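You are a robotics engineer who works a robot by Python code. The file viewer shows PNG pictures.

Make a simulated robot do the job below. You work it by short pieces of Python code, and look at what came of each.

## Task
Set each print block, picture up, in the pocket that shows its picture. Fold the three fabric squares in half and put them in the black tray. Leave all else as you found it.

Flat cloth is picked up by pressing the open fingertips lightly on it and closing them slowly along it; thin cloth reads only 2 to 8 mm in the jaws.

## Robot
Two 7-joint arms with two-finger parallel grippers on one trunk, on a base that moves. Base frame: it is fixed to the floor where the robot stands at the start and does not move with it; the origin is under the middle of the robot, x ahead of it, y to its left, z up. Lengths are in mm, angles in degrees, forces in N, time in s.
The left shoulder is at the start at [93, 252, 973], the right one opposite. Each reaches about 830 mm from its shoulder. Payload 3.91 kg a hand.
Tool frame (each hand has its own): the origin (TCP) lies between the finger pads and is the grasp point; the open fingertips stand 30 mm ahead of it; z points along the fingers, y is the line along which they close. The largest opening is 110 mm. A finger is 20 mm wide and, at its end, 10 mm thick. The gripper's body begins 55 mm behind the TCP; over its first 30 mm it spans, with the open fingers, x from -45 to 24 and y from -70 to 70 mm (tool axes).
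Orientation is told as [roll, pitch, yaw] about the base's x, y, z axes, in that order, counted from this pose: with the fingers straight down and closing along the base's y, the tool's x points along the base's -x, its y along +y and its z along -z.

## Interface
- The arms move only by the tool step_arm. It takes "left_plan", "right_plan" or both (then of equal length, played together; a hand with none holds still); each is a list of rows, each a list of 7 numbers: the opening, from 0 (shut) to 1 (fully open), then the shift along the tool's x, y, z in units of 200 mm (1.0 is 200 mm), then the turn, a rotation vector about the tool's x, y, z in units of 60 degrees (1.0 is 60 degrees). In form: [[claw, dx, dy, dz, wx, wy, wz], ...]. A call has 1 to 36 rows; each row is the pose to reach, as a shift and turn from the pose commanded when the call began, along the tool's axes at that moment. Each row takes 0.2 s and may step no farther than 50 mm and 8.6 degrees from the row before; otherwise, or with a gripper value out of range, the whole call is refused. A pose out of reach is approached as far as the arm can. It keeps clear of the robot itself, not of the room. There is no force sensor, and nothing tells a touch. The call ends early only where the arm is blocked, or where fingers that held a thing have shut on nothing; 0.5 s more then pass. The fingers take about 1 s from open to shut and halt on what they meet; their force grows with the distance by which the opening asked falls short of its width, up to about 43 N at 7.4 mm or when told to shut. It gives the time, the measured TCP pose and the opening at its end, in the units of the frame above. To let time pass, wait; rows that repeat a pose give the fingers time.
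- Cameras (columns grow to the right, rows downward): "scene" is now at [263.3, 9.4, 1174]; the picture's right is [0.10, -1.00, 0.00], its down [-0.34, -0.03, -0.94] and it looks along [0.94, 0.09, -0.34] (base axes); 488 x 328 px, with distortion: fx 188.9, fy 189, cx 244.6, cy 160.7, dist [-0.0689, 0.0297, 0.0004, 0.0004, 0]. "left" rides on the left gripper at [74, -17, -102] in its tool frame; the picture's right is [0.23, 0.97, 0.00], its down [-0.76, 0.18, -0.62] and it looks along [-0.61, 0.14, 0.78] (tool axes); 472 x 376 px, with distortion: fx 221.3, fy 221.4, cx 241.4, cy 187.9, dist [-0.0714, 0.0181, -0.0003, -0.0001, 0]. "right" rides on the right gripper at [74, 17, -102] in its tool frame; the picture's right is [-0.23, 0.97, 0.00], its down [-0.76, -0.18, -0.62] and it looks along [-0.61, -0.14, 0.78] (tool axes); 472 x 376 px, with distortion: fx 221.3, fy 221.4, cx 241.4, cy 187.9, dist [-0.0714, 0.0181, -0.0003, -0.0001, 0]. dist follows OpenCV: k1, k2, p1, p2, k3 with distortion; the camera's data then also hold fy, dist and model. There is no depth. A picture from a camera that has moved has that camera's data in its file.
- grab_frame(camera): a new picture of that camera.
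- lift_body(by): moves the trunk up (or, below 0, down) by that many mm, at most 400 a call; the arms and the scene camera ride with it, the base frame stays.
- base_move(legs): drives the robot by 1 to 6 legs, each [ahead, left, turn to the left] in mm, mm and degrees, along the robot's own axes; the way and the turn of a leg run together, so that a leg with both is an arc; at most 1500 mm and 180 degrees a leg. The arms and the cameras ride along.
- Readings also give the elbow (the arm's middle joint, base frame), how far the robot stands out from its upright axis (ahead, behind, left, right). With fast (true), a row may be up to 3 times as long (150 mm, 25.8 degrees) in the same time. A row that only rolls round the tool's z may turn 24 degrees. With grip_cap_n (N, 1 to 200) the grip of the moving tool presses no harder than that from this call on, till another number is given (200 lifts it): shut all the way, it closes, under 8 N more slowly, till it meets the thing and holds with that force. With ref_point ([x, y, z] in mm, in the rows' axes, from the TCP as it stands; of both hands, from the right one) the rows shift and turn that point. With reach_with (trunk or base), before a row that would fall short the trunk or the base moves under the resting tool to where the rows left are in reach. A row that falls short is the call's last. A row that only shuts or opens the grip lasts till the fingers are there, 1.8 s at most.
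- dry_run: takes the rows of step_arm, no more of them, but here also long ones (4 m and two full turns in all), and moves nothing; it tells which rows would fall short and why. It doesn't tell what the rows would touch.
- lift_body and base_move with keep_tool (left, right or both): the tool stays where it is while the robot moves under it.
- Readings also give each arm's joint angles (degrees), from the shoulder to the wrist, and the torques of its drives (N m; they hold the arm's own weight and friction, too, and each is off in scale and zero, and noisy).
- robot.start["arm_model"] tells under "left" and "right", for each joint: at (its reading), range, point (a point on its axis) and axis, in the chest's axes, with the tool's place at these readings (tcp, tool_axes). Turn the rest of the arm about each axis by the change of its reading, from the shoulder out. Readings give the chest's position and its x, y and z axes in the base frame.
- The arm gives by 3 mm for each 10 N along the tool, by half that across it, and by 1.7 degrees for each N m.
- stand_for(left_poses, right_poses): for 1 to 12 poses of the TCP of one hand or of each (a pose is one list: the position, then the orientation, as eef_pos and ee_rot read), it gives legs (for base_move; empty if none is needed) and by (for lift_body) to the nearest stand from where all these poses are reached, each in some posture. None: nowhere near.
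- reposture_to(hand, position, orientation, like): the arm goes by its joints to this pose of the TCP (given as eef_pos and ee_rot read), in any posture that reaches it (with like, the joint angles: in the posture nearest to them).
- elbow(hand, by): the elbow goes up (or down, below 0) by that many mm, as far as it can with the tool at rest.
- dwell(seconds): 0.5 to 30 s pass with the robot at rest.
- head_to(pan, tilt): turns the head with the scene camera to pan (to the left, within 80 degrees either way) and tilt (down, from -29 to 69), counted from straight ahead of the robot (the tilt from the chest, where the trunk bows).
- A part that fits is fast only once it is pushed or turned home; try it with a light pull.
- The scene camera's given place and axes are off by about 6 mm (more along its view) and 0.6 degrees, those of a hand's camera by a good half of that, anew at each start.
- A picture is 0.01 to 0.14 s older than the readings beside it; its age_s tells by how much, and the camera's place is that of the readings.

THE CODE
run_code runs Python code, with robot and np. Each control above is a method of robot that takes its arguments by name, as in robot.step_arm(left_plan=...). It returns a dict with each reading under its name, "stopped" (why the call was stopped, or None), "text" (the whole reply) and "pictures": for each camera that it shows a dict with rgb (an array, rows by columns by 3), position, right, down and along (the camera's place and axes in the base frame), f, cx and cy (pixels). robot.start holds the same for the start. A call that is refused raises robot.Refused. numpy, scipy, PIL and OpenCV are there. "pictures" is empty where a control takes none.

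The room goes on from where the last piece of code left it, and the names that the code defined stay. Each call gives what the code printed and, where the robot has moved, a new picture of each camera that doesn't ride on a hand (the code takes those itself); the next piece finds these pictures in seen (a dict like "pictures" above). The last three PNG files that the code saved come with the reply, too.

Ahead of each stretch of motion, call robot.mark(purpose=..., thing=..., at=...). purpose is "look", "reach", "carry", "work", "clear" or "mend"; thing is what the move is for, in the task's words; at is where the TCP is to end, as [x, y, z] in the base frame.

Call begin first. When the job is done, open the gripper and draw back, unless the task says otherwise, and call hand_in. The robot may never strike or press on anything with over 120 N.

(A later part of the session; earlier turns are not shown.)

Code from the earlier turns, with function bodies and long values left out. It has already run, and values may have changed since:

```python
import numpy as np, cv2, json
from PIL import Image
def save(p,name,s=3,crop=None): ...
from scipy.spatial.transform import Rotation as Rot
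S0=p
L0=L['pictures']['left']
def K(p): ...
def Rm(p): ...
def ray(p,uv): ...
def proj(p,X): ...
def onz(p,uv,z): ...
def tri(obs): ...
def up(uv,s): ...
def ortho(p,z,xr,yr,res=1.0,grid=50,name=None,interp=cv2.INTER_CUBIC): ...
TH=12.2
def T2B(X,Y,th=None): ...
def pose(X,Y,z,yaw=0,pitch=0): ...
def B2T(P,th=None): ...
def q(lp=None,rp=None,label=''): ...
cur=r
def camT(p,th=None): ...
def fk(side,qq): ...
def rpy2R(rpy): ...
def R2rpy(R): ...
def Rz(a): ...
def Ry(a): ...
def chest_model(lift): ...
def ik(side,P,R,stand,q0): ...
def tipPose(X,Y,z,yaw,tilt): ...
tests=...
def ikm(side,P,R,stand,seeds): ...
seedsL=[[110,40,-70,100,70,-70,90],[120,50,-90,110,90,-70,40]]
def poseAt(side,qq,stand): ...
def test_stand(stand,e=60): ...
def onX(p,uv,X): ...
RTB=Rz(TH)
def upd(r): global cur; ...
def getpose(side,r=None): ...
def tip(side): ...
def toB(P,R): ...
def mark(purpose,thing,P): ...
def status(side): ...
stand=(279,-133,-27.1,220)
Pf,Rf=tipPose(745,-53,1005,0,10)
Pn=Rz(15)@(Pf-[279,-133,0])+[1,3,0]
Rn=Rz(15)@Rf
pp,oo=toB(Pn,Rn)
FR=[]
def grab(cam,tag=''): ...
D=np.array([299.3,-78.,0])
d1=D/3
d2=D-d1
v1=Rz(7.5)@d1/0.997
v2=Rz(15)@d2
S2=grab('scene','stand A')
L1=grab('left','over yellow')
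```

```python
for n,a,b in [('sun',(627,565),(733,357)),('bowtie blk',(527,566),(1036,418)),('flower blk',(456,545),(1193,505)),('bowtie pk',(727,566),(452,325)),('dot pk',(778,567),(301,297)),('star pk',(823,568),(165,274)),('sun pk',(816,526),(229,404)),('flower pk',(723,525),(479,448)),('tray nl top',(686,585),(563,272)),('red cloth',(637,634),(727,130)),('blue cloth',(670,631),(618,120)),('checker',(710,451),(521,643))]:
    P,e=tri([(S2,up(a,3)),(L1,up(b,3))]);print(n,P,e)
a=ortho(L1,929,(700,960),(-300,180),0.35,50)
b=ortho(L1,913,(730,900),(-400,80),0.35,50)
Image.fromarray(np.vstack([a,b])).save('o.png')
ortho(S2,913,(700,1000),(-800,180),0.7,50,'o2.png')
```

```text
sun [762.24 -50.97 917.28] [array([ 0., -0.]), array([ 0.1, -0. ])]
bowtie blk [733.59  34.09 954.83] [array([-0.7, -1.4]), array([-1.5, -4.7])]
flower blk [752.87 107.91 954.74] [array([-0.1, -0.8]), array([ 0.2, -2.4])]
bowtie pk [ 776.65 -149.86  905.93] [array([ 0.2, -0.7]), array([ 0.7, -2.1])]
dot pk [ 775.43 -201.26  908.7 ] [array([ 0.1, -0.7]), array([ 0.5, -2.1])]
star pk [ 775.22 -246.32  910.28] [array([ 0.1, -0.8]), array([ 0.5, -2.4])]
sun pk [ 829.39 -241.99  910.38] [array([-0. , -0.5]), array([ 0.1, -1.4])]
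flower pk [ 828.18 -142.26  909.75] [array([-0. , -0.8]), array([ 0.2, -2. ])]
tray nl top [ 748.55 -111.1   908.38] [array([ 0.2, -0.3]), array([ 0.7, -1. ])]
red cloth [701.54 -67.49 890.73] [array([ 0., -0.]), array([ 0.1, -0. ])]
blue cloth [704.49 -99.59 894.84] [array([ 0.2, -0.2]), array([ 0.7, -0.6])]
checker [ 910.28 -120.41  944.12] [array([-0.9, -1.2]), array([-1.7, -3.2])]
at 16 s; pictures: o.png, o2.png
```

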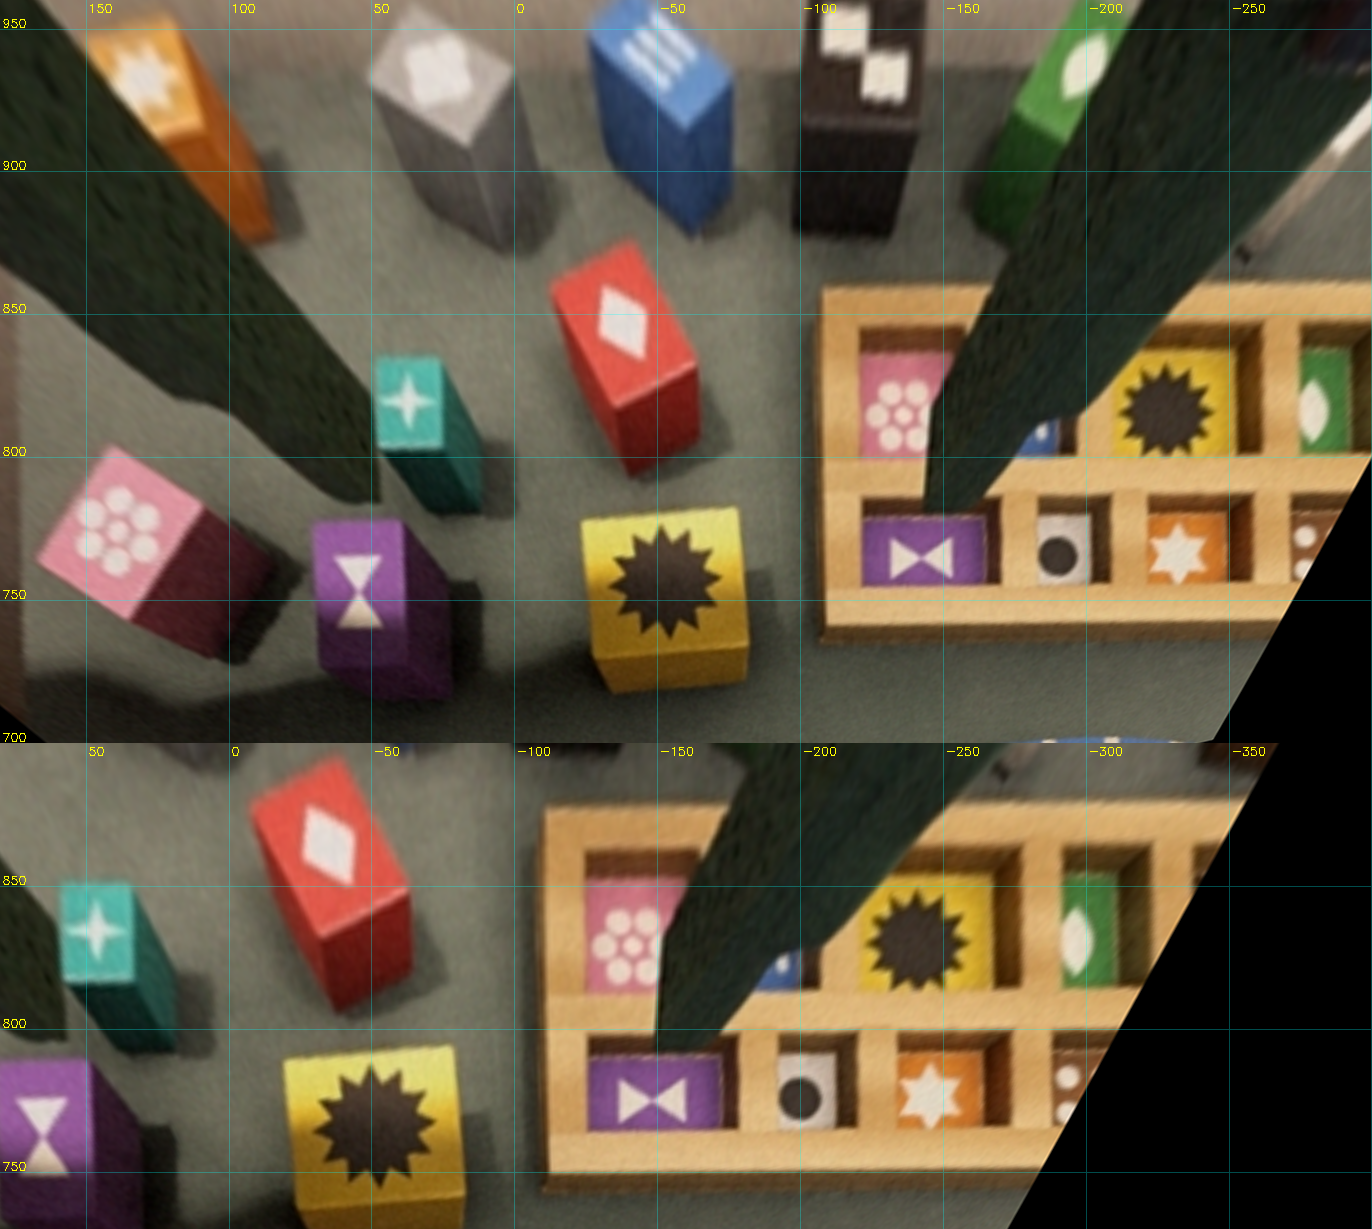

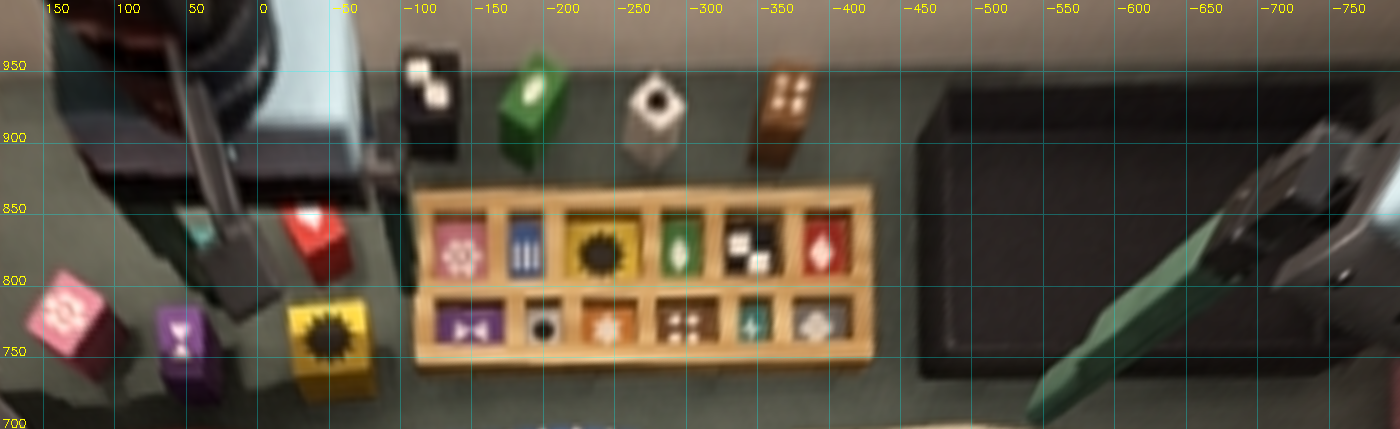

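```python
from scipy.ndimage import gaussian_filter1d
CLAW={'left':1.0,'right':1.0}
def dense(P0,R0,wps,smooth):
    Ps=[P0];Rs=[np.zeros(3)];V=[wps[0].get('v',200)];I=[0]
    Pa=P0;Ra=R0
    for k,w in enumerate(wps):
        Pb=np.array(w['P'],float);Rb=w['R']
        rv=Rot.from_matrix(Ra.T@Rb).as_rotvec()
        n=max(int(np.ceil(max(np.linalg.norm(Pb-Pa),np.degrees(np.linalg.norm(rv))*5.5)*2)),1)
        for i in range(1,n+1):
            Ps.append(Pa+(Pb-Pa)*i/n); Rs.append(Rot.from_matrix(R0.T@Ra@Rot.from_rotvec(rv*i/n).as_matrix()).as_rotvec()); V.append(w.get('v',200)); I.append(k)
        Pa=Pb;Ra=Rb
    A=np.c_[np.array(Ps),np.degrees(np.array(Rs))*5.5]
    if smooth and len(A)>4:
        m=len(A)-1
        E=np.vstack([2*A[0]-A[m:0:-1],A,2*A[-1]-A[-2::-1]])
        A=gaussian_filter1d(E,min(smooth*2,m/4),axis=0,truncate=3)[m:2*m+1]
    return A,np.array(V,float),np.array(I)
def timing(ds,V,acc=500):
    v=V.copy(); v[0]=min(v[0],25); v[-1]=min(v[-1],15)
    for i in range(1,len(v)): v[i]=min(v[i],np.sqrt(v[i-1]**2+2*acc*ds[i-1]))
    for i in range(len(v)-2,-1,-1): v[i]=min(v[i],np.sqrt(v[i+1]**2+2*acc*0.7*ds[i]))
    return np.r_[0,np.cumsum(ds/((v[1:]+v[:-1])/2))]
def plan(side,wps,smooth=8,N=None):
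    P0,R0=getpose(side)
    A,V,I=dense(P0,R0,wps,smooth)
    d=np.diff(A,axis=0); ds=np.maximum(np.linalg.norm(d[:,:3],axis=1),np.linalg.norm(d[:,3:],axis=1))+1e-6
    t=timing(ds,V)
    if N is None: N=max(int(np.ceil(t[-1]/0.2)),1)
    rows=[];claw=CLAW[side]
    for j in range(1,N+1):
        tt=t[-1]*j/N
        a=np.array([np.interp(tt,t,A[:,c]) for c in range(6)])
        k=I[min(np.searchsorted(t,tt),len(I)-1)]
        for w in wps[:k+1]:
            if 'gap' in w: claw=w['gap']/110
        rows.append([float(claw)]+list(R0.T@(a[:3]-P0)/200)+list(a[3:]/5.5/60))
    return [[float(x) for x in r] for r in rows]
def run(side,rows,**kw):
    assert len(rows)<=36,len(rows)
    r=upd(robot.step_arm(**{side+'_plan':rows},**kw)); CLAW[side]=rows[-1][0]
    extra=[l for l in r['text'].split('\n') if not any(l.startswith(k) for k in ['t:','left_','right_','trunk t','robot x','stands','chest','head p'])]
    if extra: print(extra)
    return r
def go(side,wps,smooth=8,check=True,**kw):
    rows=plan(side,wps,smooth)
    if check:
        d=robot.dry_run(**{side+'_plan':rows})
        global LASTDRY; LASTDRY=d
        if 'short' in d['text'] and not DRYOK(d): print('DRY:',d['text']); raise RuntimeError('dry run')
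    return run(side,rows,**kw)
def W(X,Y,z,yaw,tilt,**kw):
    P,R=tipPose(X,Y,z,yaw,tilt); return dict(P=P,R=R,**kw)
w=[W(748,-52,965,4,10,gap=74,v=120)]
rows=plan('left',w); print(np.array(rows))
d=robot.dry_run(left_plan=rows); print({k:v for k,v in d.items() if k!='pictures'})
```

```text
[[ 0.67 -0.    0.01  0.06 -0.   -0.   -0.02]
 [ 0.67 -0.01  0.02  0.16 -0.01 -0.   -0.06]
 [ 0.67 -0.01  0.03  0.21 -0.01 -0.   -0.07]]
{'stopped': None, 'text': 'every row is in reach', 'every row is in reach': ''}
at 16 s; pictures: scene
```

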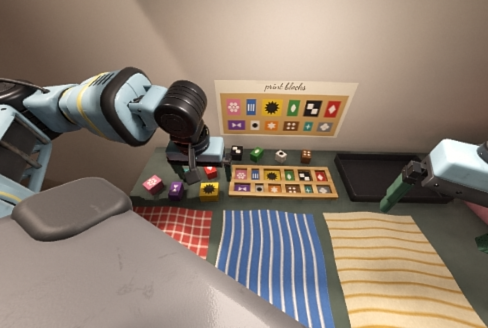

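```python
def go(side,wps,smooth=8,check=True,**kw):
    rows=plan(side,wps,smooth)
    if check:
        d=robot.dry_run(**{side+'_plan':rows})
        if not d['text'].startswith('every row is in reach'): print('DRY:',d['text']); raise RuntimeError('dry run')
    return run(side,rows,**kw)
mark('reach','yellow print block',w[-1]['P'])
go('left',w); status('left')
L2=grab('left','pre yellow'); save(L2,'l.png',3); print(L2['age_s'])
```

```text
["left joints allow a turn about the tool's z of: [270.0, -70.0]"]
left t 17.2 tip [747.8 -51.5 964.7] rpy [  0.2 -10.    3.6] gap 74.1 q [107.0, 67.1, -89.0, 134.0, 77.8, -91.0, 98.0] elbow [ 704.  254. 1186.] chest [320.6, -84.3, 1201.1]
0.032
at 17 s; pictures: scene, l.png
```

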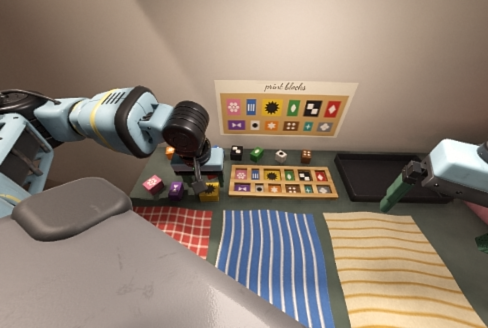

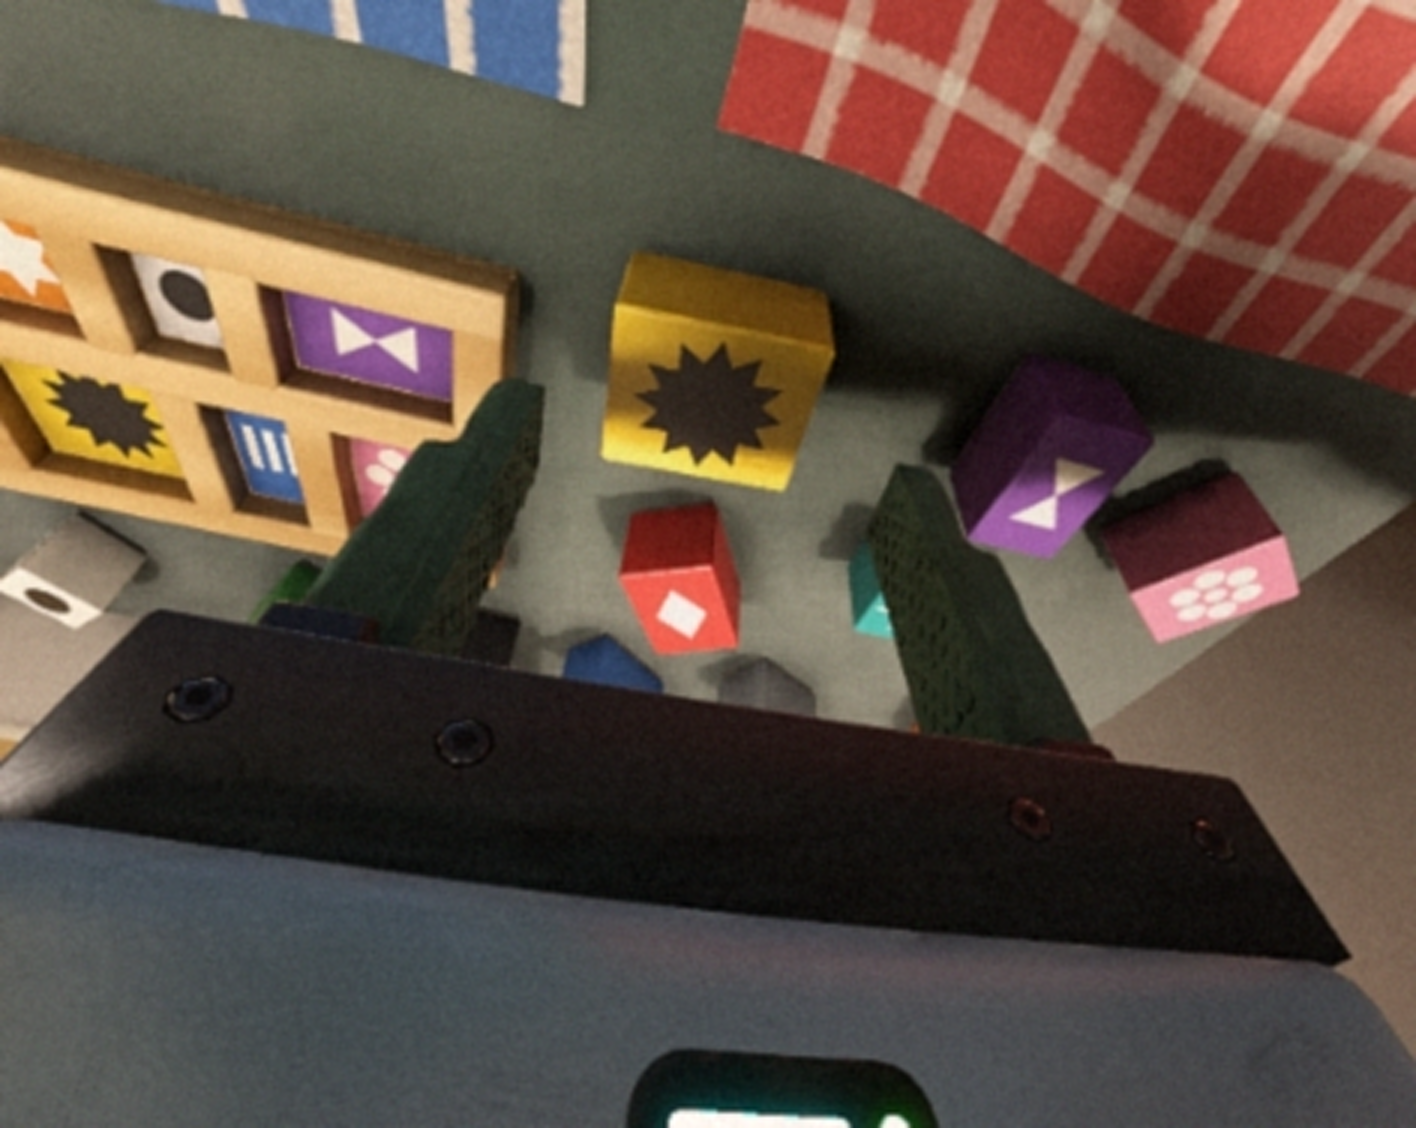

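```python
for n,a,b in [('sun',(733,357),(709,403)),('y top fl',(799,428),(782,491)),('y top fr',(645,409),(602,457)),('y top nr',(651,276),(614,305)),('y top nl',(831,300),(834,354)),('y bot nr',(664,238),(634,254)),('y bot nl',(824,257),(826,292)),('bowtie blk',(1036,418),(1056,495)),('flower blk',(1193,505),(1215,594)),('diamond',(718,550),(681,613)),('bowtie pk',(452,325),(375,341)),('dot pk',(301,297),(186,295)),('sun pk',(229,404),(106,413)),('pk corner',(236,259),(92,244)),('pk corner2',(362,282),(259,283)),('tray nl top',(558,272),(506,295)),('red cloth',(727,130),(719,128)),('blue cloth',(618,120),(584,105))]:
    P,e=tri([(L1,up(a,3)),(L2,up(b,3))]);print(n,P,e)
def drawlines(p,segs,s=3,col=(0,255,0),im=None):
    if im is None: im=np.ascontiguousarray(cv2.resize(p['rgb'],None,fx=s,fy=s,interpolation=cv2.INTER_CUBIC))
    for a,b in segs:
        uv=(proj(p,np.linspace(a,b,8))+0.5)*s-0.5
        if np.abs(uv).max()>5000: continue
        cv2.polylines(im,[np.round(uv*16).astype(np.int32)],False,col,1,cv2.LINE_AA,4)
    return im
def boxsegs(lo,hi,R=np.eye(3),t=np.zeros(3)):
    c=[np.array([x,y,z]) for x in (lo[0],hi[0]) for y in (lo[1],hi[1]) for z in (lo[2],hi[2])]
    return [(R@c[i]+t,R@c[j]+t) for i in range(8) for j in range(i+1,8) if bin(i^j).count('1')==1]
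def gam(im,g=0.6): return (255*(im/255.)**g).astype(np.uint8)
ims=[]
for p_,g in [(L1,110),(L2,74.1)]:
    p_['gap']=g
    P,R=p_['tool']; segs=boxsegs([-10,g/2,0],[10,g/2+10,30],R,P)+boxsegs([-10,-g/2-10,0],[10,-g/2,30],R,P)
    q_=dict(p_); q_['rgb']=gam(p_['rgb'])
    ims.append(drawlines(q_,segs,5,(255,0,0))[550:1100,450:1950])
    print(R.T@(p_['position']-P),Rm(p_)@R)
Image.fromarray(np.vstack(ims)).save('l.png')
```

```text
sun [754.53 -53.03 930.88] [array([-0.6,  0.1]), array([ 0.7, -0.1])]
y top fl [768.97 -27.07 941.47] [array([-0.7,  0.2]), array([ 0.8, -0.2])]
y top fr [774.51 -77.65 939.89] [array([-0.4, -0.1]), array([0.4, 0.1])]
y top nr [725.88 -81.54 947.24] [array([-0.5, -0.2]), array([0.5, 0.2])]
y top nl [720.73 -32.97 949.28] [array([-0.7,  0.5]), array([ 0.9, -0.5])]
y bot nr [728.2  -80.89 915.67] [array([-0.4, -0.2]), array([0.5, 0.3])]
y bot nl [725.74 -30.02 908.26] [array([-0.2,  0.2]), array([ 0.3, -0.3])]
bowtie blk [748.74  50.08 936.55] [array([-0.4,  0.4]), array([ 0.5, -0.4])]
flower blk [766.   125.75 940.41] [array([-0.3,  0.3]), array([ 0.4, -0.3])]
diamond [834.61 -40.41 940.35] [array([-0.4,  0. ]), array([ 0.4, -0. ])]
bowtie pk [ 771.39 -146.31  918.4 ] [array([-0.,  0.]), array([-0., -0.])]
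dot pk [ 771.37 -196.15  919.03] [array([-0.1, -0.1]), array([0.1, 0.1])]
sun pk [ 828.37 -239.82  914.11] [array([0., 0.]), array([-0., -0.])]
pk corner [ 754.94 -206.22  931.01] [array([-0.1, -0.1]), array([0.1, 0.2])]
pk corner2 [ 757.87 -171.38  925.2 ] [array([-0.1, -0.1]), array([0.1, 0.2])]
tray nl top [ 735.19 -107.14  938.37] [array([0.6, 0.4]), array([-0.7, -0.6])]
red cloth [716.91 -66.24 830.43] [array([ 0. , -0.2]), array([-0. ,  0.2])]
blue cloth [694.33 -95.58 933.14] [array([ 0. , -0.2]), array([-0. ,  0.3])]
[  75.16  -15.73 -101.39] [[ 0.23  0.97  0.  ]
 [-0.76  0.18 -0.62]
 [-0.61  0.14  0.78]]
[  74.65  -16.06 -101.36] [[ 0.23  0.97 -0.  ]
 [-0.76  0.18 -0.62]
 [-0.61  0.14  0.78]]
at 17 s; pictures: l.png
```

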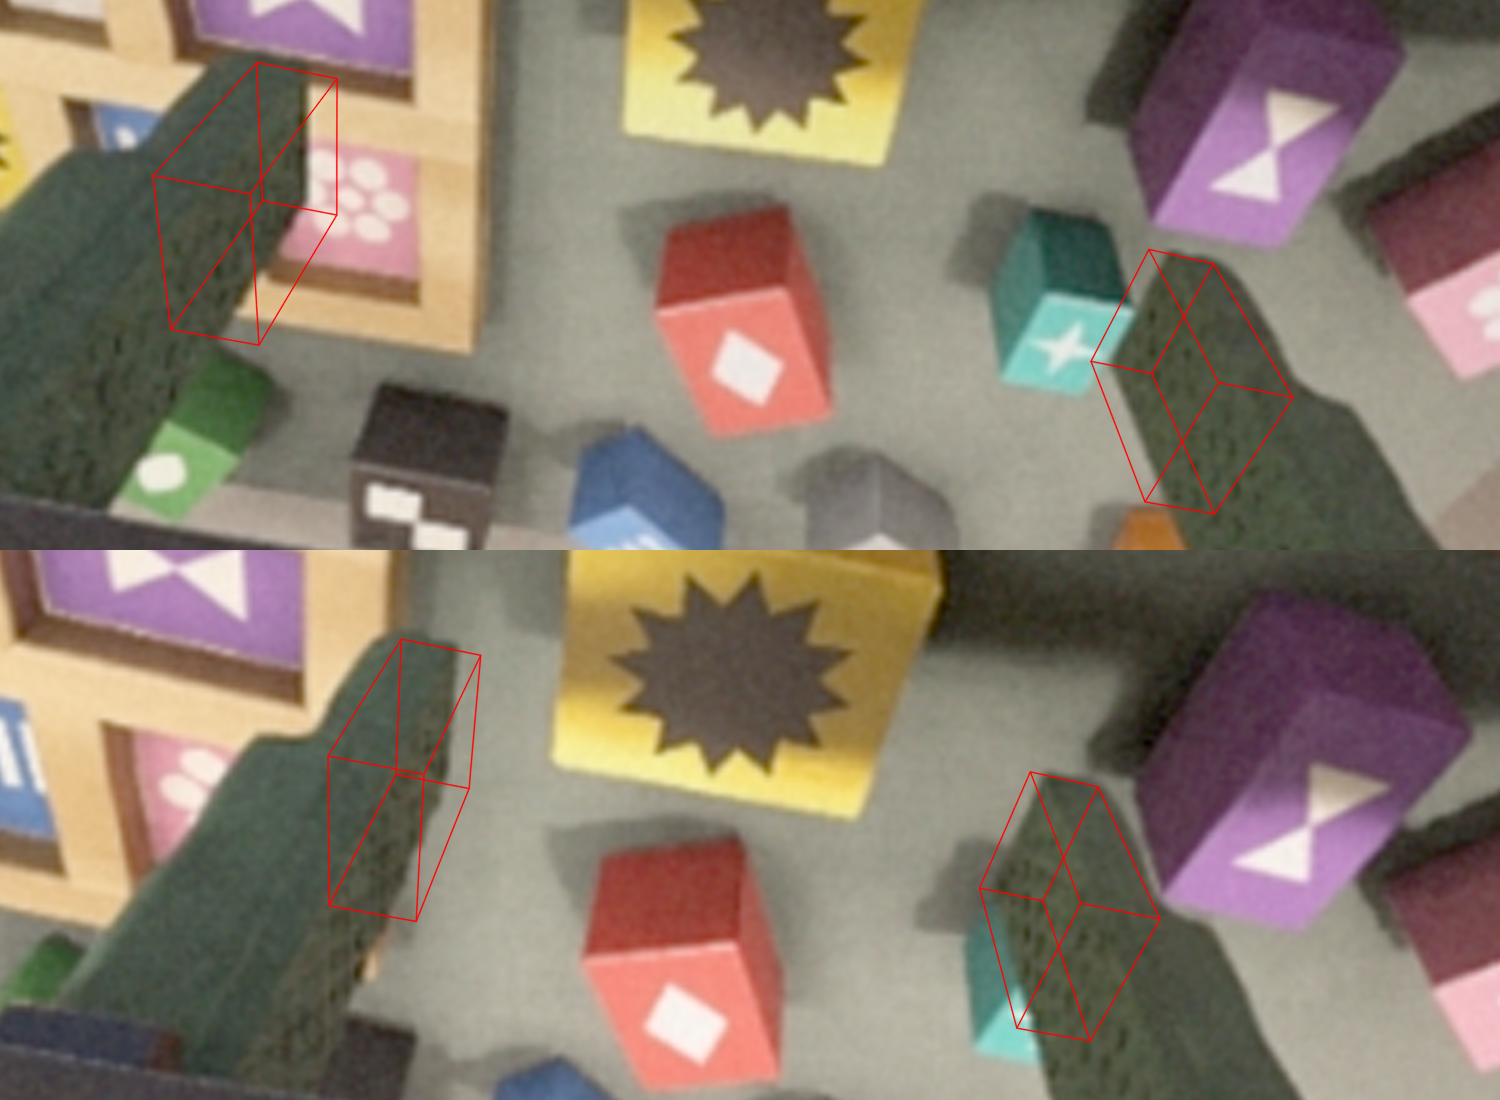

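```python
from scipy.ndimage import map_coordinates
PV={};PM={};PS={}
def par(n,v,s,mean=None):
    PV[n]=np.atleast_1d(np.array(v,float)).copy(); PM[n]=PV[n].copy() if mean is None else np.atleast_1d(np.array(mean,float)); PS[n]=np.broadcast_to(np.array(s,float),PV[n].shape).copy()
def rv(v): return Rot.from_rotvec(np.radians(v)).as_matrix()
# nominal mount from resting readings
def mount_from(p,P,R): return R.T@(p['position']-P),Rm(p)@R
MT,MR=mount_from(camT(L0),*getpose('left',robot.start)); print(MT,MR.round(4))
for p_ in [L1,L2]: print(np.round(mount_from(p_,*p_['tool'])[1],4))
MT=np.array([74.,-17,-102])
u,_,vt=np.linalg.svd(sum(mount_from(p_,*t_)[1] for p_,t_ in [(camT(L0),getpose('left',robot.start)),(L1,L1['tool']),(L2,L2['tool'])])); MR=u@vt; print(MR.round(4))
def toolfromcam(p):
    u,_,vt=np.linalg.svd(Rm(p)); R=(MR.T@(u@vt)).T
    return p['position']-R@MT,R
for p_ in [L1,L2]:
    P,R=toolfromcam(p_); print(P,p_['tool'][0],R2rpy(R),R2rpy(p_['tool'][1]))
Lx=grab('left'); FR.pop(); print(Lx['position'],L2['position'],np.abs(Lx['rgb'].astype(int)-L2['rgb']).mean())
```

```text
[  75.17  -15.79 -101.25] [[ 0.23  0.97  0.  ]
 [-0.76  0.18 -0.62]
 [-0.61  0.14  0.78]]
[[ 0.23  0.97  0.  ]
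 [-0.76  0.18 -0.62]
 [-0.61  0.14  0.78]]
[[ 0.23  0.97 -0.  ]
 [-0.76  0.18 -0.62]
 [-0.61  0.14  0.78]]
[[ 0.23  0.97 -0.  ]
 [-0.76  0.18 -0.62]
 [-0.61  0.14  0.78]]
[ 732.96  -56.29 1033.95] [ 733.92  -57.5  1034.7 ] [ 0.21 -9.93 -0.56] [ 0.2 -9.9 -0.5]
[741.92 -50.89 993.39] [742.6 -51.9 994.2] [ 0.24 -9.95  3.63] [  0.2 -10.    3.6]
[ 652.7  -74.  1081. ] [ 652.7  -74.  1081. ] 3.9897185659334053
at 17 s; pictures: none, as the robot has not moved
```

```python
np.set_printoptions(suppress=True,precision=2,linewidth=170)
MT=np.array([75.0,-15.85,-101.33])
NAMES=['yellow','red','pink','blue','black','green','purple','teal','gray','orange','white','brown']
BACK=['pink','blue','yellow','green','black','red']; FRONT=['purple','white','orange','brown','teal','gray']
STATE={n:'table' for n in NAMES}
BF=[]   # frames in the fit
def addframe(p,gap=None,sig=(0.7,0.15)):
    p['id']='f%d'%len(BF); p['state']=dict(STATE); p['obs']={}
    if p['cam']=='left': p['tool']=toolfromcam(p); p['gap']=gap
    par(p['id'],np.zeros(6),[sig[0]]*3+[sig[1]]*3)
    im=p.get('avg',p['rgb']).astype(np.float32)
    p['feat']=cv2.GaussianBlur(np.sqrt(im+6)*16,(0,0),0.5)
    BF.append(p); return p
def shot(cam='left',tag='',n=4,add=True,sig=(0.7,0.15)):
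    ps=[camT(robot.grab_frame(camera=cam)['pictures'][cam]) for i in range(n+1)][1:]
    p=ps[-1]; p['avg']=np.mean([x['rgb'] for x in ps],0); p['rgb']=np.round(p['avg']).astype(np.uint8); p['cam']=cam; p['tag']=tag
    if np.linalg.norm(ps[0]['position']-p['position'])>0.3: print('moving',ps[0]['position']-p['position'])
    FR.append(p)
    if cam!='scene': p['tool']=getpose(cam)
    if add: addframe(p,cur['left_finger_gap'],sig)
    return p
par('mleft',np.zeros(6),[2.5,2.5,5,.35,.35,.35]); par('mscene',np.zeros(6),[4,4,8,.6,.6,.6])
def truetool(p,V=None):
    V=V or PV; f=V[p['id']]; P,R=p['tool']
    return P+f[:3],rv(f[3:])@R
def truecam(p,V=None):
    V=V or PV; f=V[p['id']]; m=V['m'+p['cam']]
    C=Rm(p).T; pos=p['position']+C@m[:3]; C=C@rv(m[3:])
    piv=p['tool'][0] if p['cam']=='left' else p['position']
    Rf=rv(f[3:]); pos=piv+f[:3]+Rf@(pos-piv); C=Rf@C
    return dict(position=pos,right=C[:,0],down=C[:,1],along=C[:,2],f=p['f'],fy=p['fy'],cx=p['cx'],cy=p['cy'],dist=p['dist'],rgb=p['rgb'])
def objpose(p,n,V=None):
    """frame of a block: origin at the middle of its top; x along the pocket's depth direction"""
    V=V or PV; st=p['state'][n]; h=V['h'][0]+V['d_'+n][2]
    if st=='table':
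        a=V['t_'+n]; return np.array([a[0],a[1],V['zt'][0]+h]),Rz(a[2])
    if st=='pocket':
        a=V['p_'+n]; return np.array([a[0],a[1],V['zt'][0]+V['trayz'][0]-V['trayz'][1]+h+a[3]]),Rz(a[2])
    if st=='hand':
        a=V['g_'+n]; P,R=truetool(p,V); return P+R@a[:3],R@GR[n]@rv(a[3:])
GR={}
def trayM(V): return np.array([TC[0],TC[1],V['zt'][0]+V['trayz'][0]]),Rz(V['tyaw'][0])
TC=(805.,-265.)
def pocket(n,V=None):
    V=V or PV; r=V['rows']; x=(r[3],r[4]) if n in BACK else (r[1],r[2]); y=V['k_'+n]
    return x[0],x[1],y[0],y[1]
def deps(p,o):
    d=[p['id'],'m'+p['cam'],'zt']
    if o=='tray': return d+['trayz','tyaw','rows','touter']
    if o.startswith('K'): return d+['trayz','tyaw','rows','k_'+o[1:]]
    st=p['state'][o]; return d+['h','d_'+o]+{'table':['t_'+o],'pocket':['p_'+o,'trayz'],'hand':['g_'+o]}[st]
def rect(x0,x1,y0,y1,z):
    c=[(x0,y0,z),(x1,y0,z),(x1,y1,z),(x0,y1,z)]; return [(c[i],c[(i+1)%4]) for i in range(4)]
def edges(p,o,V=None):
    V=V or PV
    if o=='tray':
        t,R=trayM(V); r=V['rows']; y=V['touter']; E=rect(r[0],r[5],y[0],y[1],0)+rect(r[0],r[5],y[0],y[1],-V['trayz'][0])
    elif o.startswith('K'):
        t,R=trayM(V); k=pocket(o[1:],V); E=rect(*k,0)+rect(*k,-V['trayz'][1])
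    else:
        t,R=objpose(p,o,V); d=V['d_'+o]; a,b,h=d[0]/2,d[1]/2,V['h'][0]+d[2]
        E=rect(-a,a,-b,b,0)+rect(-a,a,-b,b,-h)+[((x,y,0),(x,y,-h)) for x in (-a,a) for y in (-b,b)]
    return np.array(E,float)@R.T+t
def hitbox(o,X,t,R,lo,hi):
    a=(o-t)@R; d=(X-t)@R-a; d=np.where(np.abs(d)<1e-9,1e-9,d)
    t1=(np.array(lo)-a)/d; t2=(np.array(hi)-a)/d
    tn=np.minimum(t1,t2).max(1); tf=np.maximum(t1,t2).min(1)
    return (tn<tf)&(tn<1)&(tf>0)
BODY=np.array([(-5,262),(-5,225),(30,185),(50,196),(420,252),(480,330),(480,400),(-5,400)],np.float32)
def visible(p,o,X):
    c=truecam(p); O=c['position']; uv=proj(c,X); H,Wd=p['rgb'].shape[:2]
    ok=(uv[:,0]>5)&(uv[:,0]<Wd-6)&(uv[:,1]>5)&(uv[:,1]<H-6)
    for n in NAMES:
        if p['state'][n]=='skip': continue
        t,R=objpose(p,n); d=PV['d_'+n]; h=PV['h'][0]+d[2]; m=-0.15 if n==o else 1.2
        ok&=~hitbox(O,X,t,R,[-d[0]/2-m,-d[1]/2-m,-h-m],[d[0]/2+m,d[1]/2+m,m])
    t,R=trayM(PV); r=PV['rows']; y=PV['touter']
    own=o[1:] if o.startswith('K') else (o if o!='tray' and p['state'][o]!='table' else None)
    hit=hitbox(O,X,t,R,[r[0]+.1,y[0]+.1,-PV['trayz'][0]-1],[r[5]-.1,y[1]-.1,-0.1])
    if own:
        k=pocket(own); a=(O-t)@R; b=(X-t)@R; s=a[2]/(a[2]-b[:,2]); xy=a+(b-a)*s[:,None]
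        hit&=~((xy[:,0]>k[0]+1)&(xy[:,0]<k[1]-1)&(xy[:,1]>k[2]+1)&(xy[:,1]<k[3]-1))
    ok&=~hit
    if p['cam']=='left':
        P,R=truetool(p); g=p['gap']/2
        for sg in (1,-1):
            for (y0,y1,z0,z1,xw) in [(g-1,g+14,0,33,12.5),(g-1,g+25,-60,8,14)]:
                ok&=~hitbox(O,X,P,R,[-xw,min(sg*y0,sg*y1),z0],[xw,max(sg*y0,sg*y1),z1])
        ok&=np.array([cv2.pointPolygonTest(BODY,(float(a),float(b)),False)<0 for a,b in uv])
    for poly in p.get('masks',[]):
        ok&=np.array([cv2.pointPolygonTest(np.array(poly,np.float32),(float(a),float(b)),False)<0 for a,b in uv])
    return ok
def measure(p,objs=None,rad=3.0,step=5.0):
    c=truecam(p)
    allo=['tray']+['K'+n for n in NAMES]+[n for n in NAMES if p['state'][n]!='skip']
    for o in (objs or allo):
        E=edges(p,o); ei=[];ss=[]
        for i,(a,b) in enumerate(E):
            uv=proj(c,[a,b]); Lp=np.linalg.norm(uv[0]-uv[1])
            if Lp<6 or Lp>900: continue
            m=max(int((Lp-3)/step),1); s=(1.5+(np.arange(m)+.5)*(Lp-3)/m)/Lp; ei+=[i]*m; ss+=list(s)
        p['obs'].pop(o,None)
        if not ei: continue
        ei=np.array(ei);ss=np.array(ss); X=E[ei,0]+(E[ei,1]-E[ei,0])*ss[:,None]
        ok=visible(p,o,X)
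        if not ok.any(): continue
        ei=ei[ok];ss=ss[ok];X=X[ok]
        uv=proj(c,X); tg=proj(c,X+(E[ei,1]-E[ei,0])*0.01)-uv; tg/=np.linalg.norm(tg,axis=1,keepdims=True); nn=np.c_[-tg[:,1],tg[:,0]]
        off=np.arange(-rad-1,rad+1.01,0.25); al=np.array([-1.6,-.8,0,.8,1.6])
        G=uv[:,None,None,:]+nn[:,None,None,:]*off[None,:,None,None]+tg[:,None,None,:]*al[None,None,:,None]
        prof=np.stack([map_coordinates(p['feat'][:,:,k],[G[...,1],G[...,0]],order=1,mode='nearest').mean(2) for k in range(3)],-1)
        g=np.linalg.norm(prof[:,5:]-prof[:,:-5],axis=2); g=gaussian_filter1d(g,1.2,axis=1); o2=(off[5:]+off[:-5])/2
        loc=(g[:,1:-1]>=g[:,:-2])&(g[:,1:-1]>g[:,2:])
        sc=np.where(loc,np.sqrt(g[:,1:-1])*np.exp(-0.5*(o2[1:-1]/(rad*0.6))**2),0); j=sc.argmax(1)+1; ii=np.arange(len(j))
        g0,g1,g2=g[ii,j-1],g[ii,j],g[ii,j+1]; dd=o2[j]+0.25*0.5*(g0-g2)/np.minimum(g0-2*g1+g2,-1e-6)
        ok=(sc.max(1)>0)&(g1>7)
        w=np.clip(g1/30,0.25,1)/0.45
        if o=='tray' or o.startswith('K'): w=np.where(ei>=4,w*0.4,w)
        else: w=np.where((ei>=4)&(ei<8),w*0.5,w)
        if ok.any(): p['obs'][o]=(ei[ok],ss[ok],(uv+nn*dd[:,None])[ok],nn[ok],w[ok])
def resid(p,o,V):
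    ei,ss,m,nn,w=p['obs'][o]; E=edges(p,o,V); X=E[ei,0]+(E[ei,1]-E[ei,0])*ss[:,None]
    return ((proj(truecam(p,V),X)-m)*nn).sum(1)
EXTRA=[]
def solve(frames=None,free=None,it=3,verbose=False):
    frames=frames or BF
    groups=[(deps(p,o),(lambda V,p=p,o=o:resid(p,o,V)*p['obs'][o][4]),True) for p in frames for o in p['obs']]+[(d,f,False) for d,f in EXTRA]
    used=sorted({n for d,_,_ in groups for n in d if free is None or n in free}); idx={};k=0
    for n in used: idx[n]=np.arange(k,k+len(PV[n])); k+=len(PV[n])
    for _ in range(it):
        Hh=np.zeros((k,k)); b=np.zeros(k); allr=[]
        for n in used: Hh[idx[n],idx[n]]+=1/PS[n]**2; b[idx[n]]+=(PV[n]-PM[n])/PS[n]**2
        for d,f,rob in groups:
            d=[n for n in d if n in idx]
            if not d: continue
            r=f(PV); J=[]
            for n in d:
                for j in range(len(PV[n])):
                    PV[n][j]+=0.01; J.append((f(PV)-r)/0.01); PV[n][j]-=0.01
            J=np.array(J).T; w=0.5/(1+(r/1.2)**2) if rob else np.ones(len(r)); ii=np.concatenate([idx[n] for n in d])
            Hh[np.ix_(ii,ii)]+=J.T@(J*w[:,None]); b[ii]+=J.T@(r*w)
            if rob: allr.append(r)
        dx=-np.linalg.solve(Hh,b)
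        for n in used: PV[n]+=dx[idx[n]]
    global SD
    sd=np.sqrt(np.diag(np.linalg.inv(Hh))); SD={n:sd[idx[n]] for n in used}
    allr=np.concatenate(allr); 
    if verbose: print('n',len(allr),'med',np.median(np.abs(allr)).round(2),'step',np.abs(dx).max().round(2))
def overlay(p,s=3,name=None,crop=None,g=0.75,pts=False):
    c=truecam(p); im=np.ascontiguousarray(cv2.resize(gam(p['rgb'],g),None,fx=s,fy=s,interpolation=cv2.INTER_CUBIC))
    for o in ['tray']+['K'+n for n in NAMES]+[n for n in NAMES if p['state'][n]!='skip']:
        E=edges(p,o); t=np.linspace(0,1,24 if o!='tray' else 100); X=(E[:,0,None]+(E[:,1]-E[:,0])[:,None]*t[None,:,None]).reshape(-1,3)
        ok=visible(p,o,X); uv=(proj(c,X[ok])+.5)*s-.5
        for u_ in uv: cv2.circle(im,tuple(int(v) for v in np.round(u_*16)),12,(0,255,255) if o in NAMES else (0,0,255),-1,cv2.LINE_AA,4)
    if crop: im=im[crop[1]*s:crop[3]*s,crop[0]*s:crop[2]*s]
    if name: Image.fromarray(im).save(name)
    return im
# first guesses
par('zt',902,10); par('h',34,5); par('trayz',[17,12],5); par('tyaw',0,3)
def viaortho(p,pts,z0,X1,Y1,res,z):
    X=np.array([[X1-r_*res,Y1-c_*res,z0] for c_,r_ in pts]); return onz(p,proj(p,X),z)
tops={'yellow':[(592,657),(748,643),(738,508),(581,521)],'purple':[(406,660),(402,520),(313,521),(318,664)],'pink':[(37,560),(131,620),(204,505),(110,446)],'teal':[(378,450),(444,448),(441,357),(376,358)],'red':[(616,407),(697,364),(632,240),(551,283)],'gray':[(367,78),(466,145),(514,70),(412,5)],'blue':[(685,125),(733,75),(637,-20),(589,28)],'black':[(803,120),(920,121),(924,-25),(808,-25)],'orange':[(199,122),(170,17),(85,35),(112,140)]}
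def initblock(n,Q):
    c=Q.mean(0); u=(Q[3]+Q[2]-Q[0]-Q[1])/2; v=(Q[0]+Q[3]-Q[1]-Q[2])/2
    yaw=np.degrees(np.arctan2(u[1],u[0])); par('t_'+n,[c[0],c[1],yaw],[20,20,20]); par('d_'+n,[np.linalg.norm(u),np.linalg.norm(v),0],[6,6,0.3]); print(n,PV['t_'+n],PV['d_'+n])
for n,pts in tops.items(): initblock(n,viaortho(L1,pts,929,960,180,.35,936))
L2=shot('left','pre yellow',add=False)
save(S2,'s.png',10,(222,138,345,205)); save(L1,'l.png',6,(0,130,200,230))
```

```text
yellow [752.08 -53.39   4.43] [45.85 52.98  0.  ]
purple [749.03  49.47  91.63] [29.86 47.76  0.  ]
pink [768.76 130.16 -32.51] [45.81 37.52  0.  ]
teal [812.45  32.61   1.56] [30.88 22.1   0.  ]
red [839.37 -39.66  27.66] [47.22 30.94  0.  ]
gray [923.36  22.48 -32.14] [29.48 40.55  0.  ]
blue [930.96 -52.14  45.  ] [45.79 23.14  0.  ]
black [ 932.41 -120.53   -1.78] [49.11 39.3   0.  ]
orange [921.99 123.07 101.83] [29.63 36.66  0.  ]
at 17 s; pictures: s.png, l.png
```

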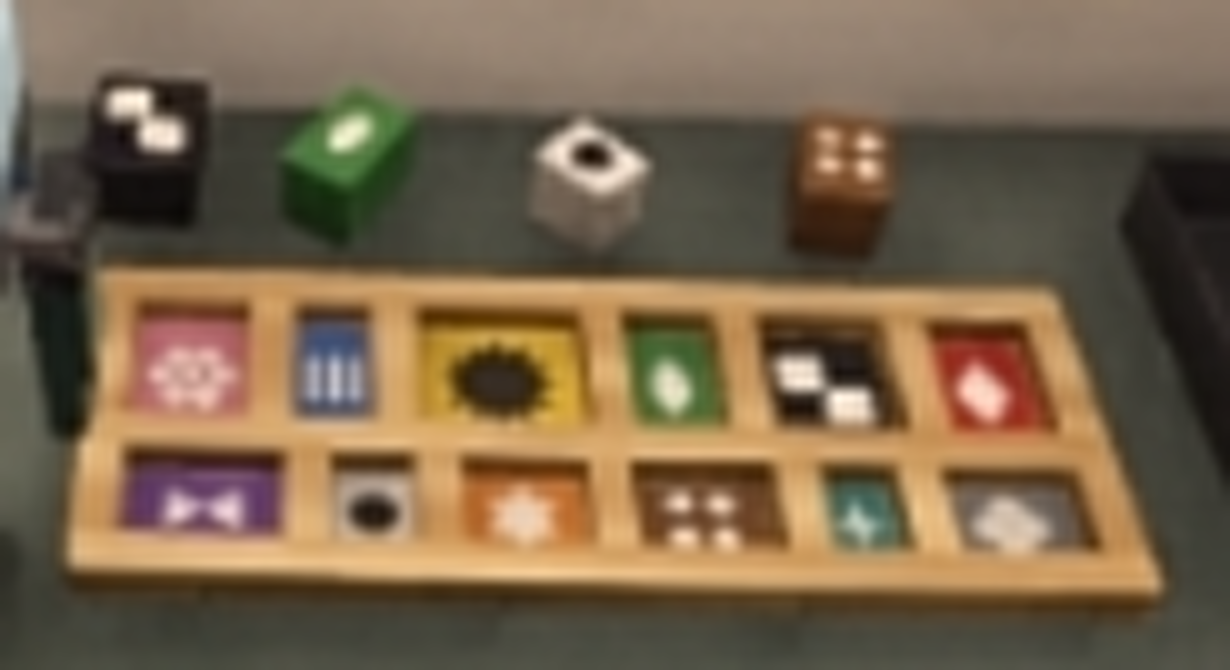

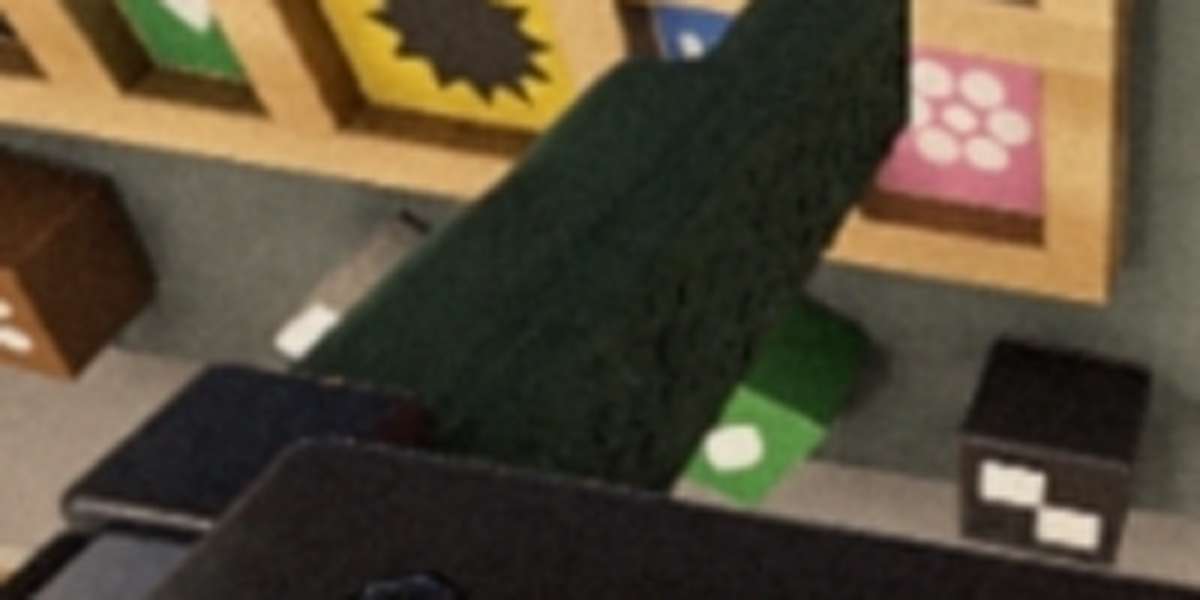

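```python
def s2(pts,z): return onz(S2,up(pts,10)+[222,138],z)
ky={'pink':(133,251,360),'blue':(294,378,365),'yellow':(420,589,368),'green':(627,723,372),'black':(762,897,375),'red':(932,1041,378),'purple':(122,284,492),'white':(331,416,497),'orange':(464,596,502),'brown':(637,784,505),'teal':(826,908,510),'gray':(952,1090,513),'outer':(85,1108,430)}
KY={n:s2([(a,r_),(b,r_)],919)[:,1] for n,(a,b,r_) in ky.items()}
ly=lambda c_: viaortho(L1,[(c_,350)],913,900,80,.35,919)[0,1]
lx=lambda r_: viaortho(L1,[(700,r_-743)],913,900,80,.35,919)[0,0]
A_=np.array([[KY['outer'][0],ly(549)],[KY['purple'][0],ly(588)],[KY['purple'][1],ly(739)],[KY['white'][0],ly(777)],[KY['white'][1],ly(858)],[KY['orange'][0],ly(896)],[KY['orange'][1],ly(1013)],[KY['brown'][0],ly(1052)],[KY['yellow'][1],ly(1023)],[KY['green'][0],ly(1060)],[KY['green'][1],ly(1152)],[KY['black'][0],ly(1193)]])
cf=np.polyfit(A_[:,0],A_[:,1],1); print(cf,A_[:,1]-np.polyval(cf,A_[:,0]))
for n in NAMES: par('k_'+n,np.polyval(cf,KY[n])[::-1]-TC[1],8); print(n,PV['k_'+n],np.diff(PV['k_'+n]))
par('touter',np.polyval(cf,KY['outer'])[::-1]-TC[1],8); par('rows',np.array([lx(r_) for r_ in (1171,1130,1033,992,848,805)])-TC[0],8); print(PV['rows'],np.diff(PV['rows']))
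for n,pts in {'green':[(283,162),(340,188),(415,110),(358,86)],'white':[(535,160),(600,192),(652,160),(585,118)],'brown':[(888,188),(893,116),(808,114),(797,184)]}.items():
    Q=s2(pts,936); Q[:,1]=np.polyval(cf,Q[:,1]); Q[:,0]+=10; initblock(n,Q)
addframe(L1,110); addframe(L2,74.1)
Image.fromarray(np.vstack([overlay(L1,3)[120:760],overlay(L2,3)[120:760]])).save('l.png')
```

```text
[1.03 4.47] [ 0.09  0.51 -1.19  0.3  -1.23  0.47  1.12  0.33  0.4   0.08  0.22 -1.11]
yellow [-7.56 47.53] [55.09]
red [-155.84 -119.64] [36.2]
pink [102.57 141.04] [38.48]
blue [61.17 88.51] [27.33]
black [-108.33  -63.85] [44.48]
green [-51.24 -19.81] [31.43]
purple [ 90.58 140.21] [49.63]
teal [-100.64  -75.26] [25.38]
gray [-157.1  -114.05] [43.05]
orange [-4.88 35.55] [40.42]
white [50.17 76.17] [26.]
brown [-62.6  -17.35] [45.26]
[-57.88 -43.94 -10.96   2.98  51.94  66.56] [13.94 32.98 13.94 48.96 14.62]
green [ 920.52 -193.97  -33.37] [48.29 23.35  0.  ]
white [ 913.29 -279.07  -45.47] [27.58 27.67  0.  ]
brown [ 920.92 -369.44   89.79] [31.14 37.6   0.  ]
at 17 s; pictures: l.png
```

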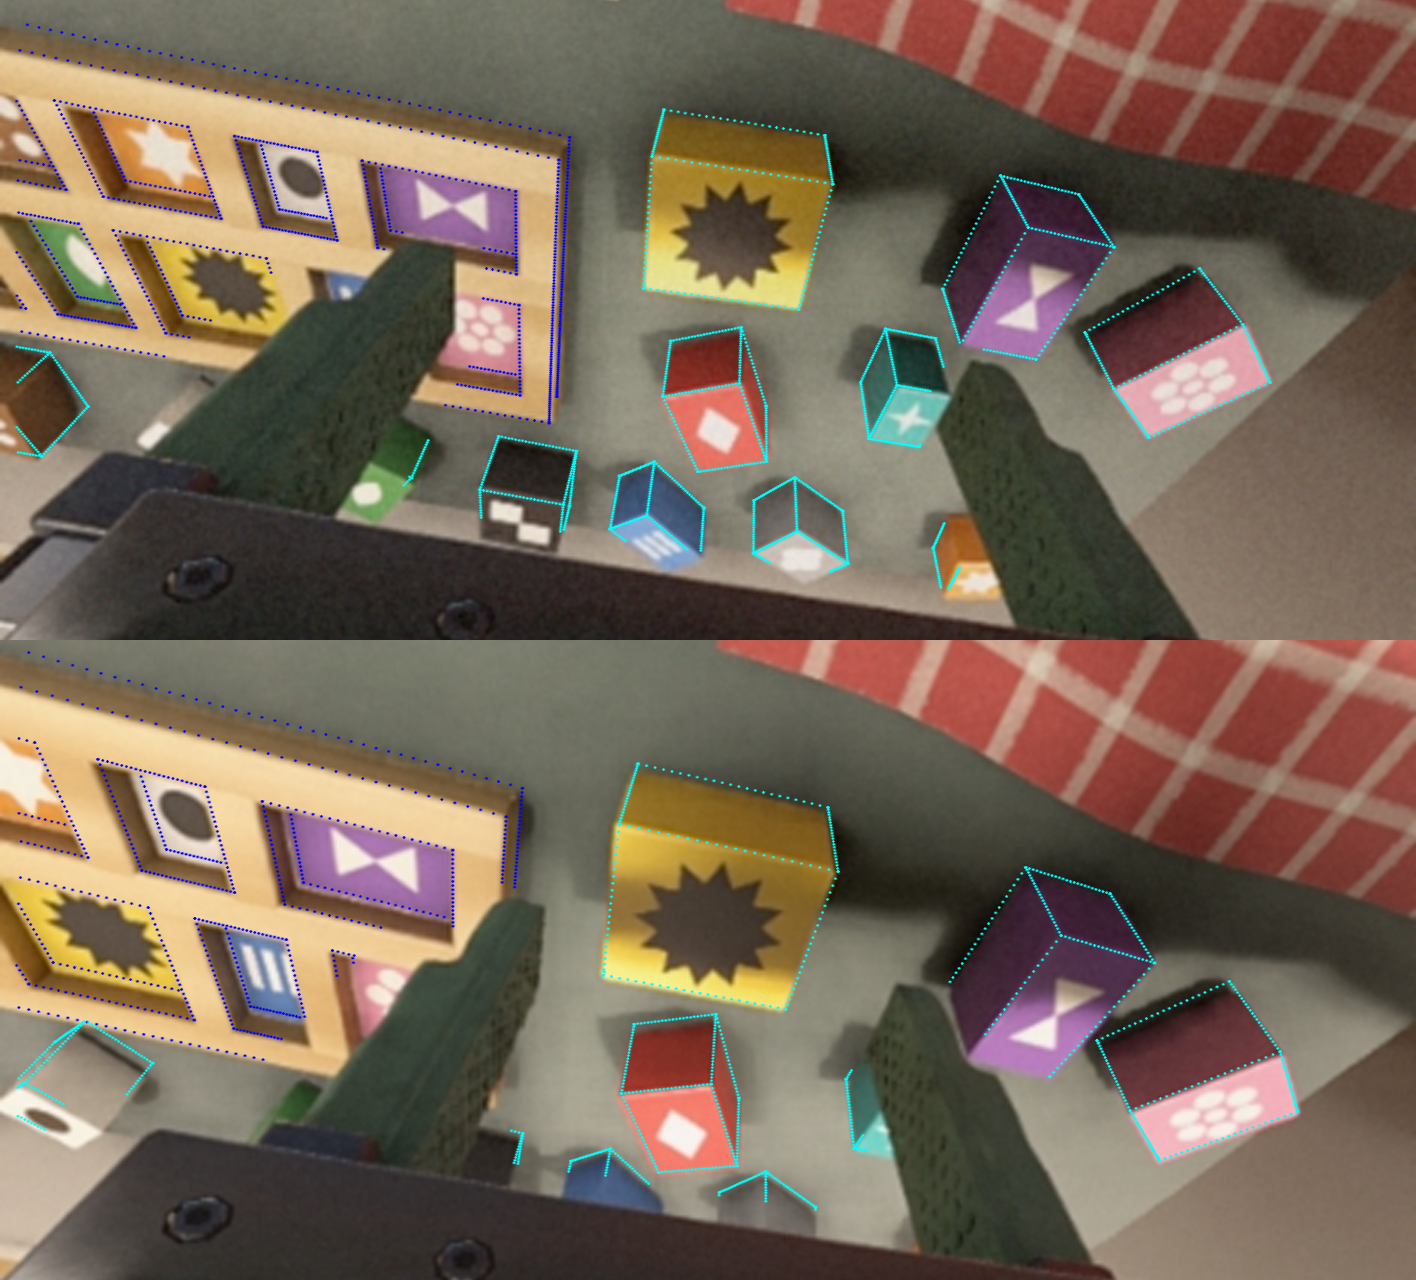

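```python
BODY=np.array([(-5,400),(-5,250),(50,199),(414,255),(460,325),(480,340),(480,400)],np.float32)
par('trayz',[14.5,10],4)
par('clr',3,2); par('wall',14,3)
for n in NAMES:
    k=pocket(n); PV['d_'+n][:2]=[k[1]-k[0]-3,k[3]-k[2]-3]; PM['d_'+n]=PV['d_'+n].copy()
PV['t_white'][:2]+=[4,-4]; PV['t_brown'][:2]+=[3,-4]
EXTRA.clear()
for n in NAMES:
    def f(V,n=n):
        k=pocket(n,V); return (np.array([k[1]-k[0],k[3]-k[2]])-V['d_'+n][:2]-V['clr'][0])/0.5
    EXTRA.append((['rows','k_'+n,'d_'+n,'clr'],f))
for row in (BACK,FRONT):
    for a,b in zip(row[:-1],row[1:]):
        EXTRA.append((['k_'+a,'k_'+b,'wall'],lambda V,a=a,b=b:np.array([V['k_'+a][0]-V['k_'+b][1]-V['wall'][0]])/0.5))
S2['masks']=[[(0,0),(232,0),(232,185),(222,185),(222,180),(0,180)]]
addframe(S2,sig=(1,0.1))
# coarse alignment of the scene view
PV['mscene'][:3]=Rm(S2)@np.array([6.,-3,3])
for rad in (4,3,2.5,2,2):
    for p_ in BF: measure(p_,rad=rad if p_['cam']=='left' else min(rad,2.0))
    solve(it=2,verbose=True)
def show(*ns):
    for n in ns: print(n,PV[n],'+-',SD.get(n))
show('zt','h','trayz','tyaw','clr','wall','mleft','mscene','rows','f0','f1','t_yellow','d_yellow','k_yellow')
Image.fromarray(np.vstack([overlay(L1,3)[120:760],overlay(L2,3)[120:760]])).save('l.png'); overlay(S2,7,'s.png',(135,135,345,210));
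```

```text
n 1228 med 0.53 step 1.57
n 1200 med 0.23 step 0.84
n 1206 med 0.23 step 3.68
n 1207 med 0.23 step 0.82
n 1204 med 0.22 step 0.14
zt [903.7] +- [3.4]
h [30.32] +- [0.41]
trayz [13.8   9.74] +- [0.83 0.27]
tyaw [0.7] +- [0.32]
clr [2.21] +- [0.3]
wall [13.92] +- [0.27]
mleft [ 0.25 -1.2   3.94  0.34 -0.32 -0.07] +- [1.75 2.1  3.01 0.21 0.23 0.23]
mscene [ 2.12 -3.23 -8.11  0.16 -0.12 -0.14] +- [3.02 2.92 4.36 0.29 0.3  0.27]
rows [-56.84 -42.75 -10.6    3.6   51.73  66.15] +- [2.23 2.25 2.31 2.35 2.5  2.57]
f0 [ 0.19 -0.12  0.18 -0.02  0.   -0.01] +- [0.52 0.51 0.53 0.11 0.12 0.11]
f1 [-0.21  0.11 -0.3  -0.04  0.03 -0.02] +- [0.51 0.51 0.53 0.11 0.12 0.11]
t_yellow [752.16 -54.77   4.95] +- [2.28 1.72 0.4 ]
d_yellow [46.51 52.32 -0.1 ] +- [0.44 0.48 0.27]
k_yellow [-6.55 47.98] +- [1.43 1.34]
at 17 s; pictures: l.png, s.png
```

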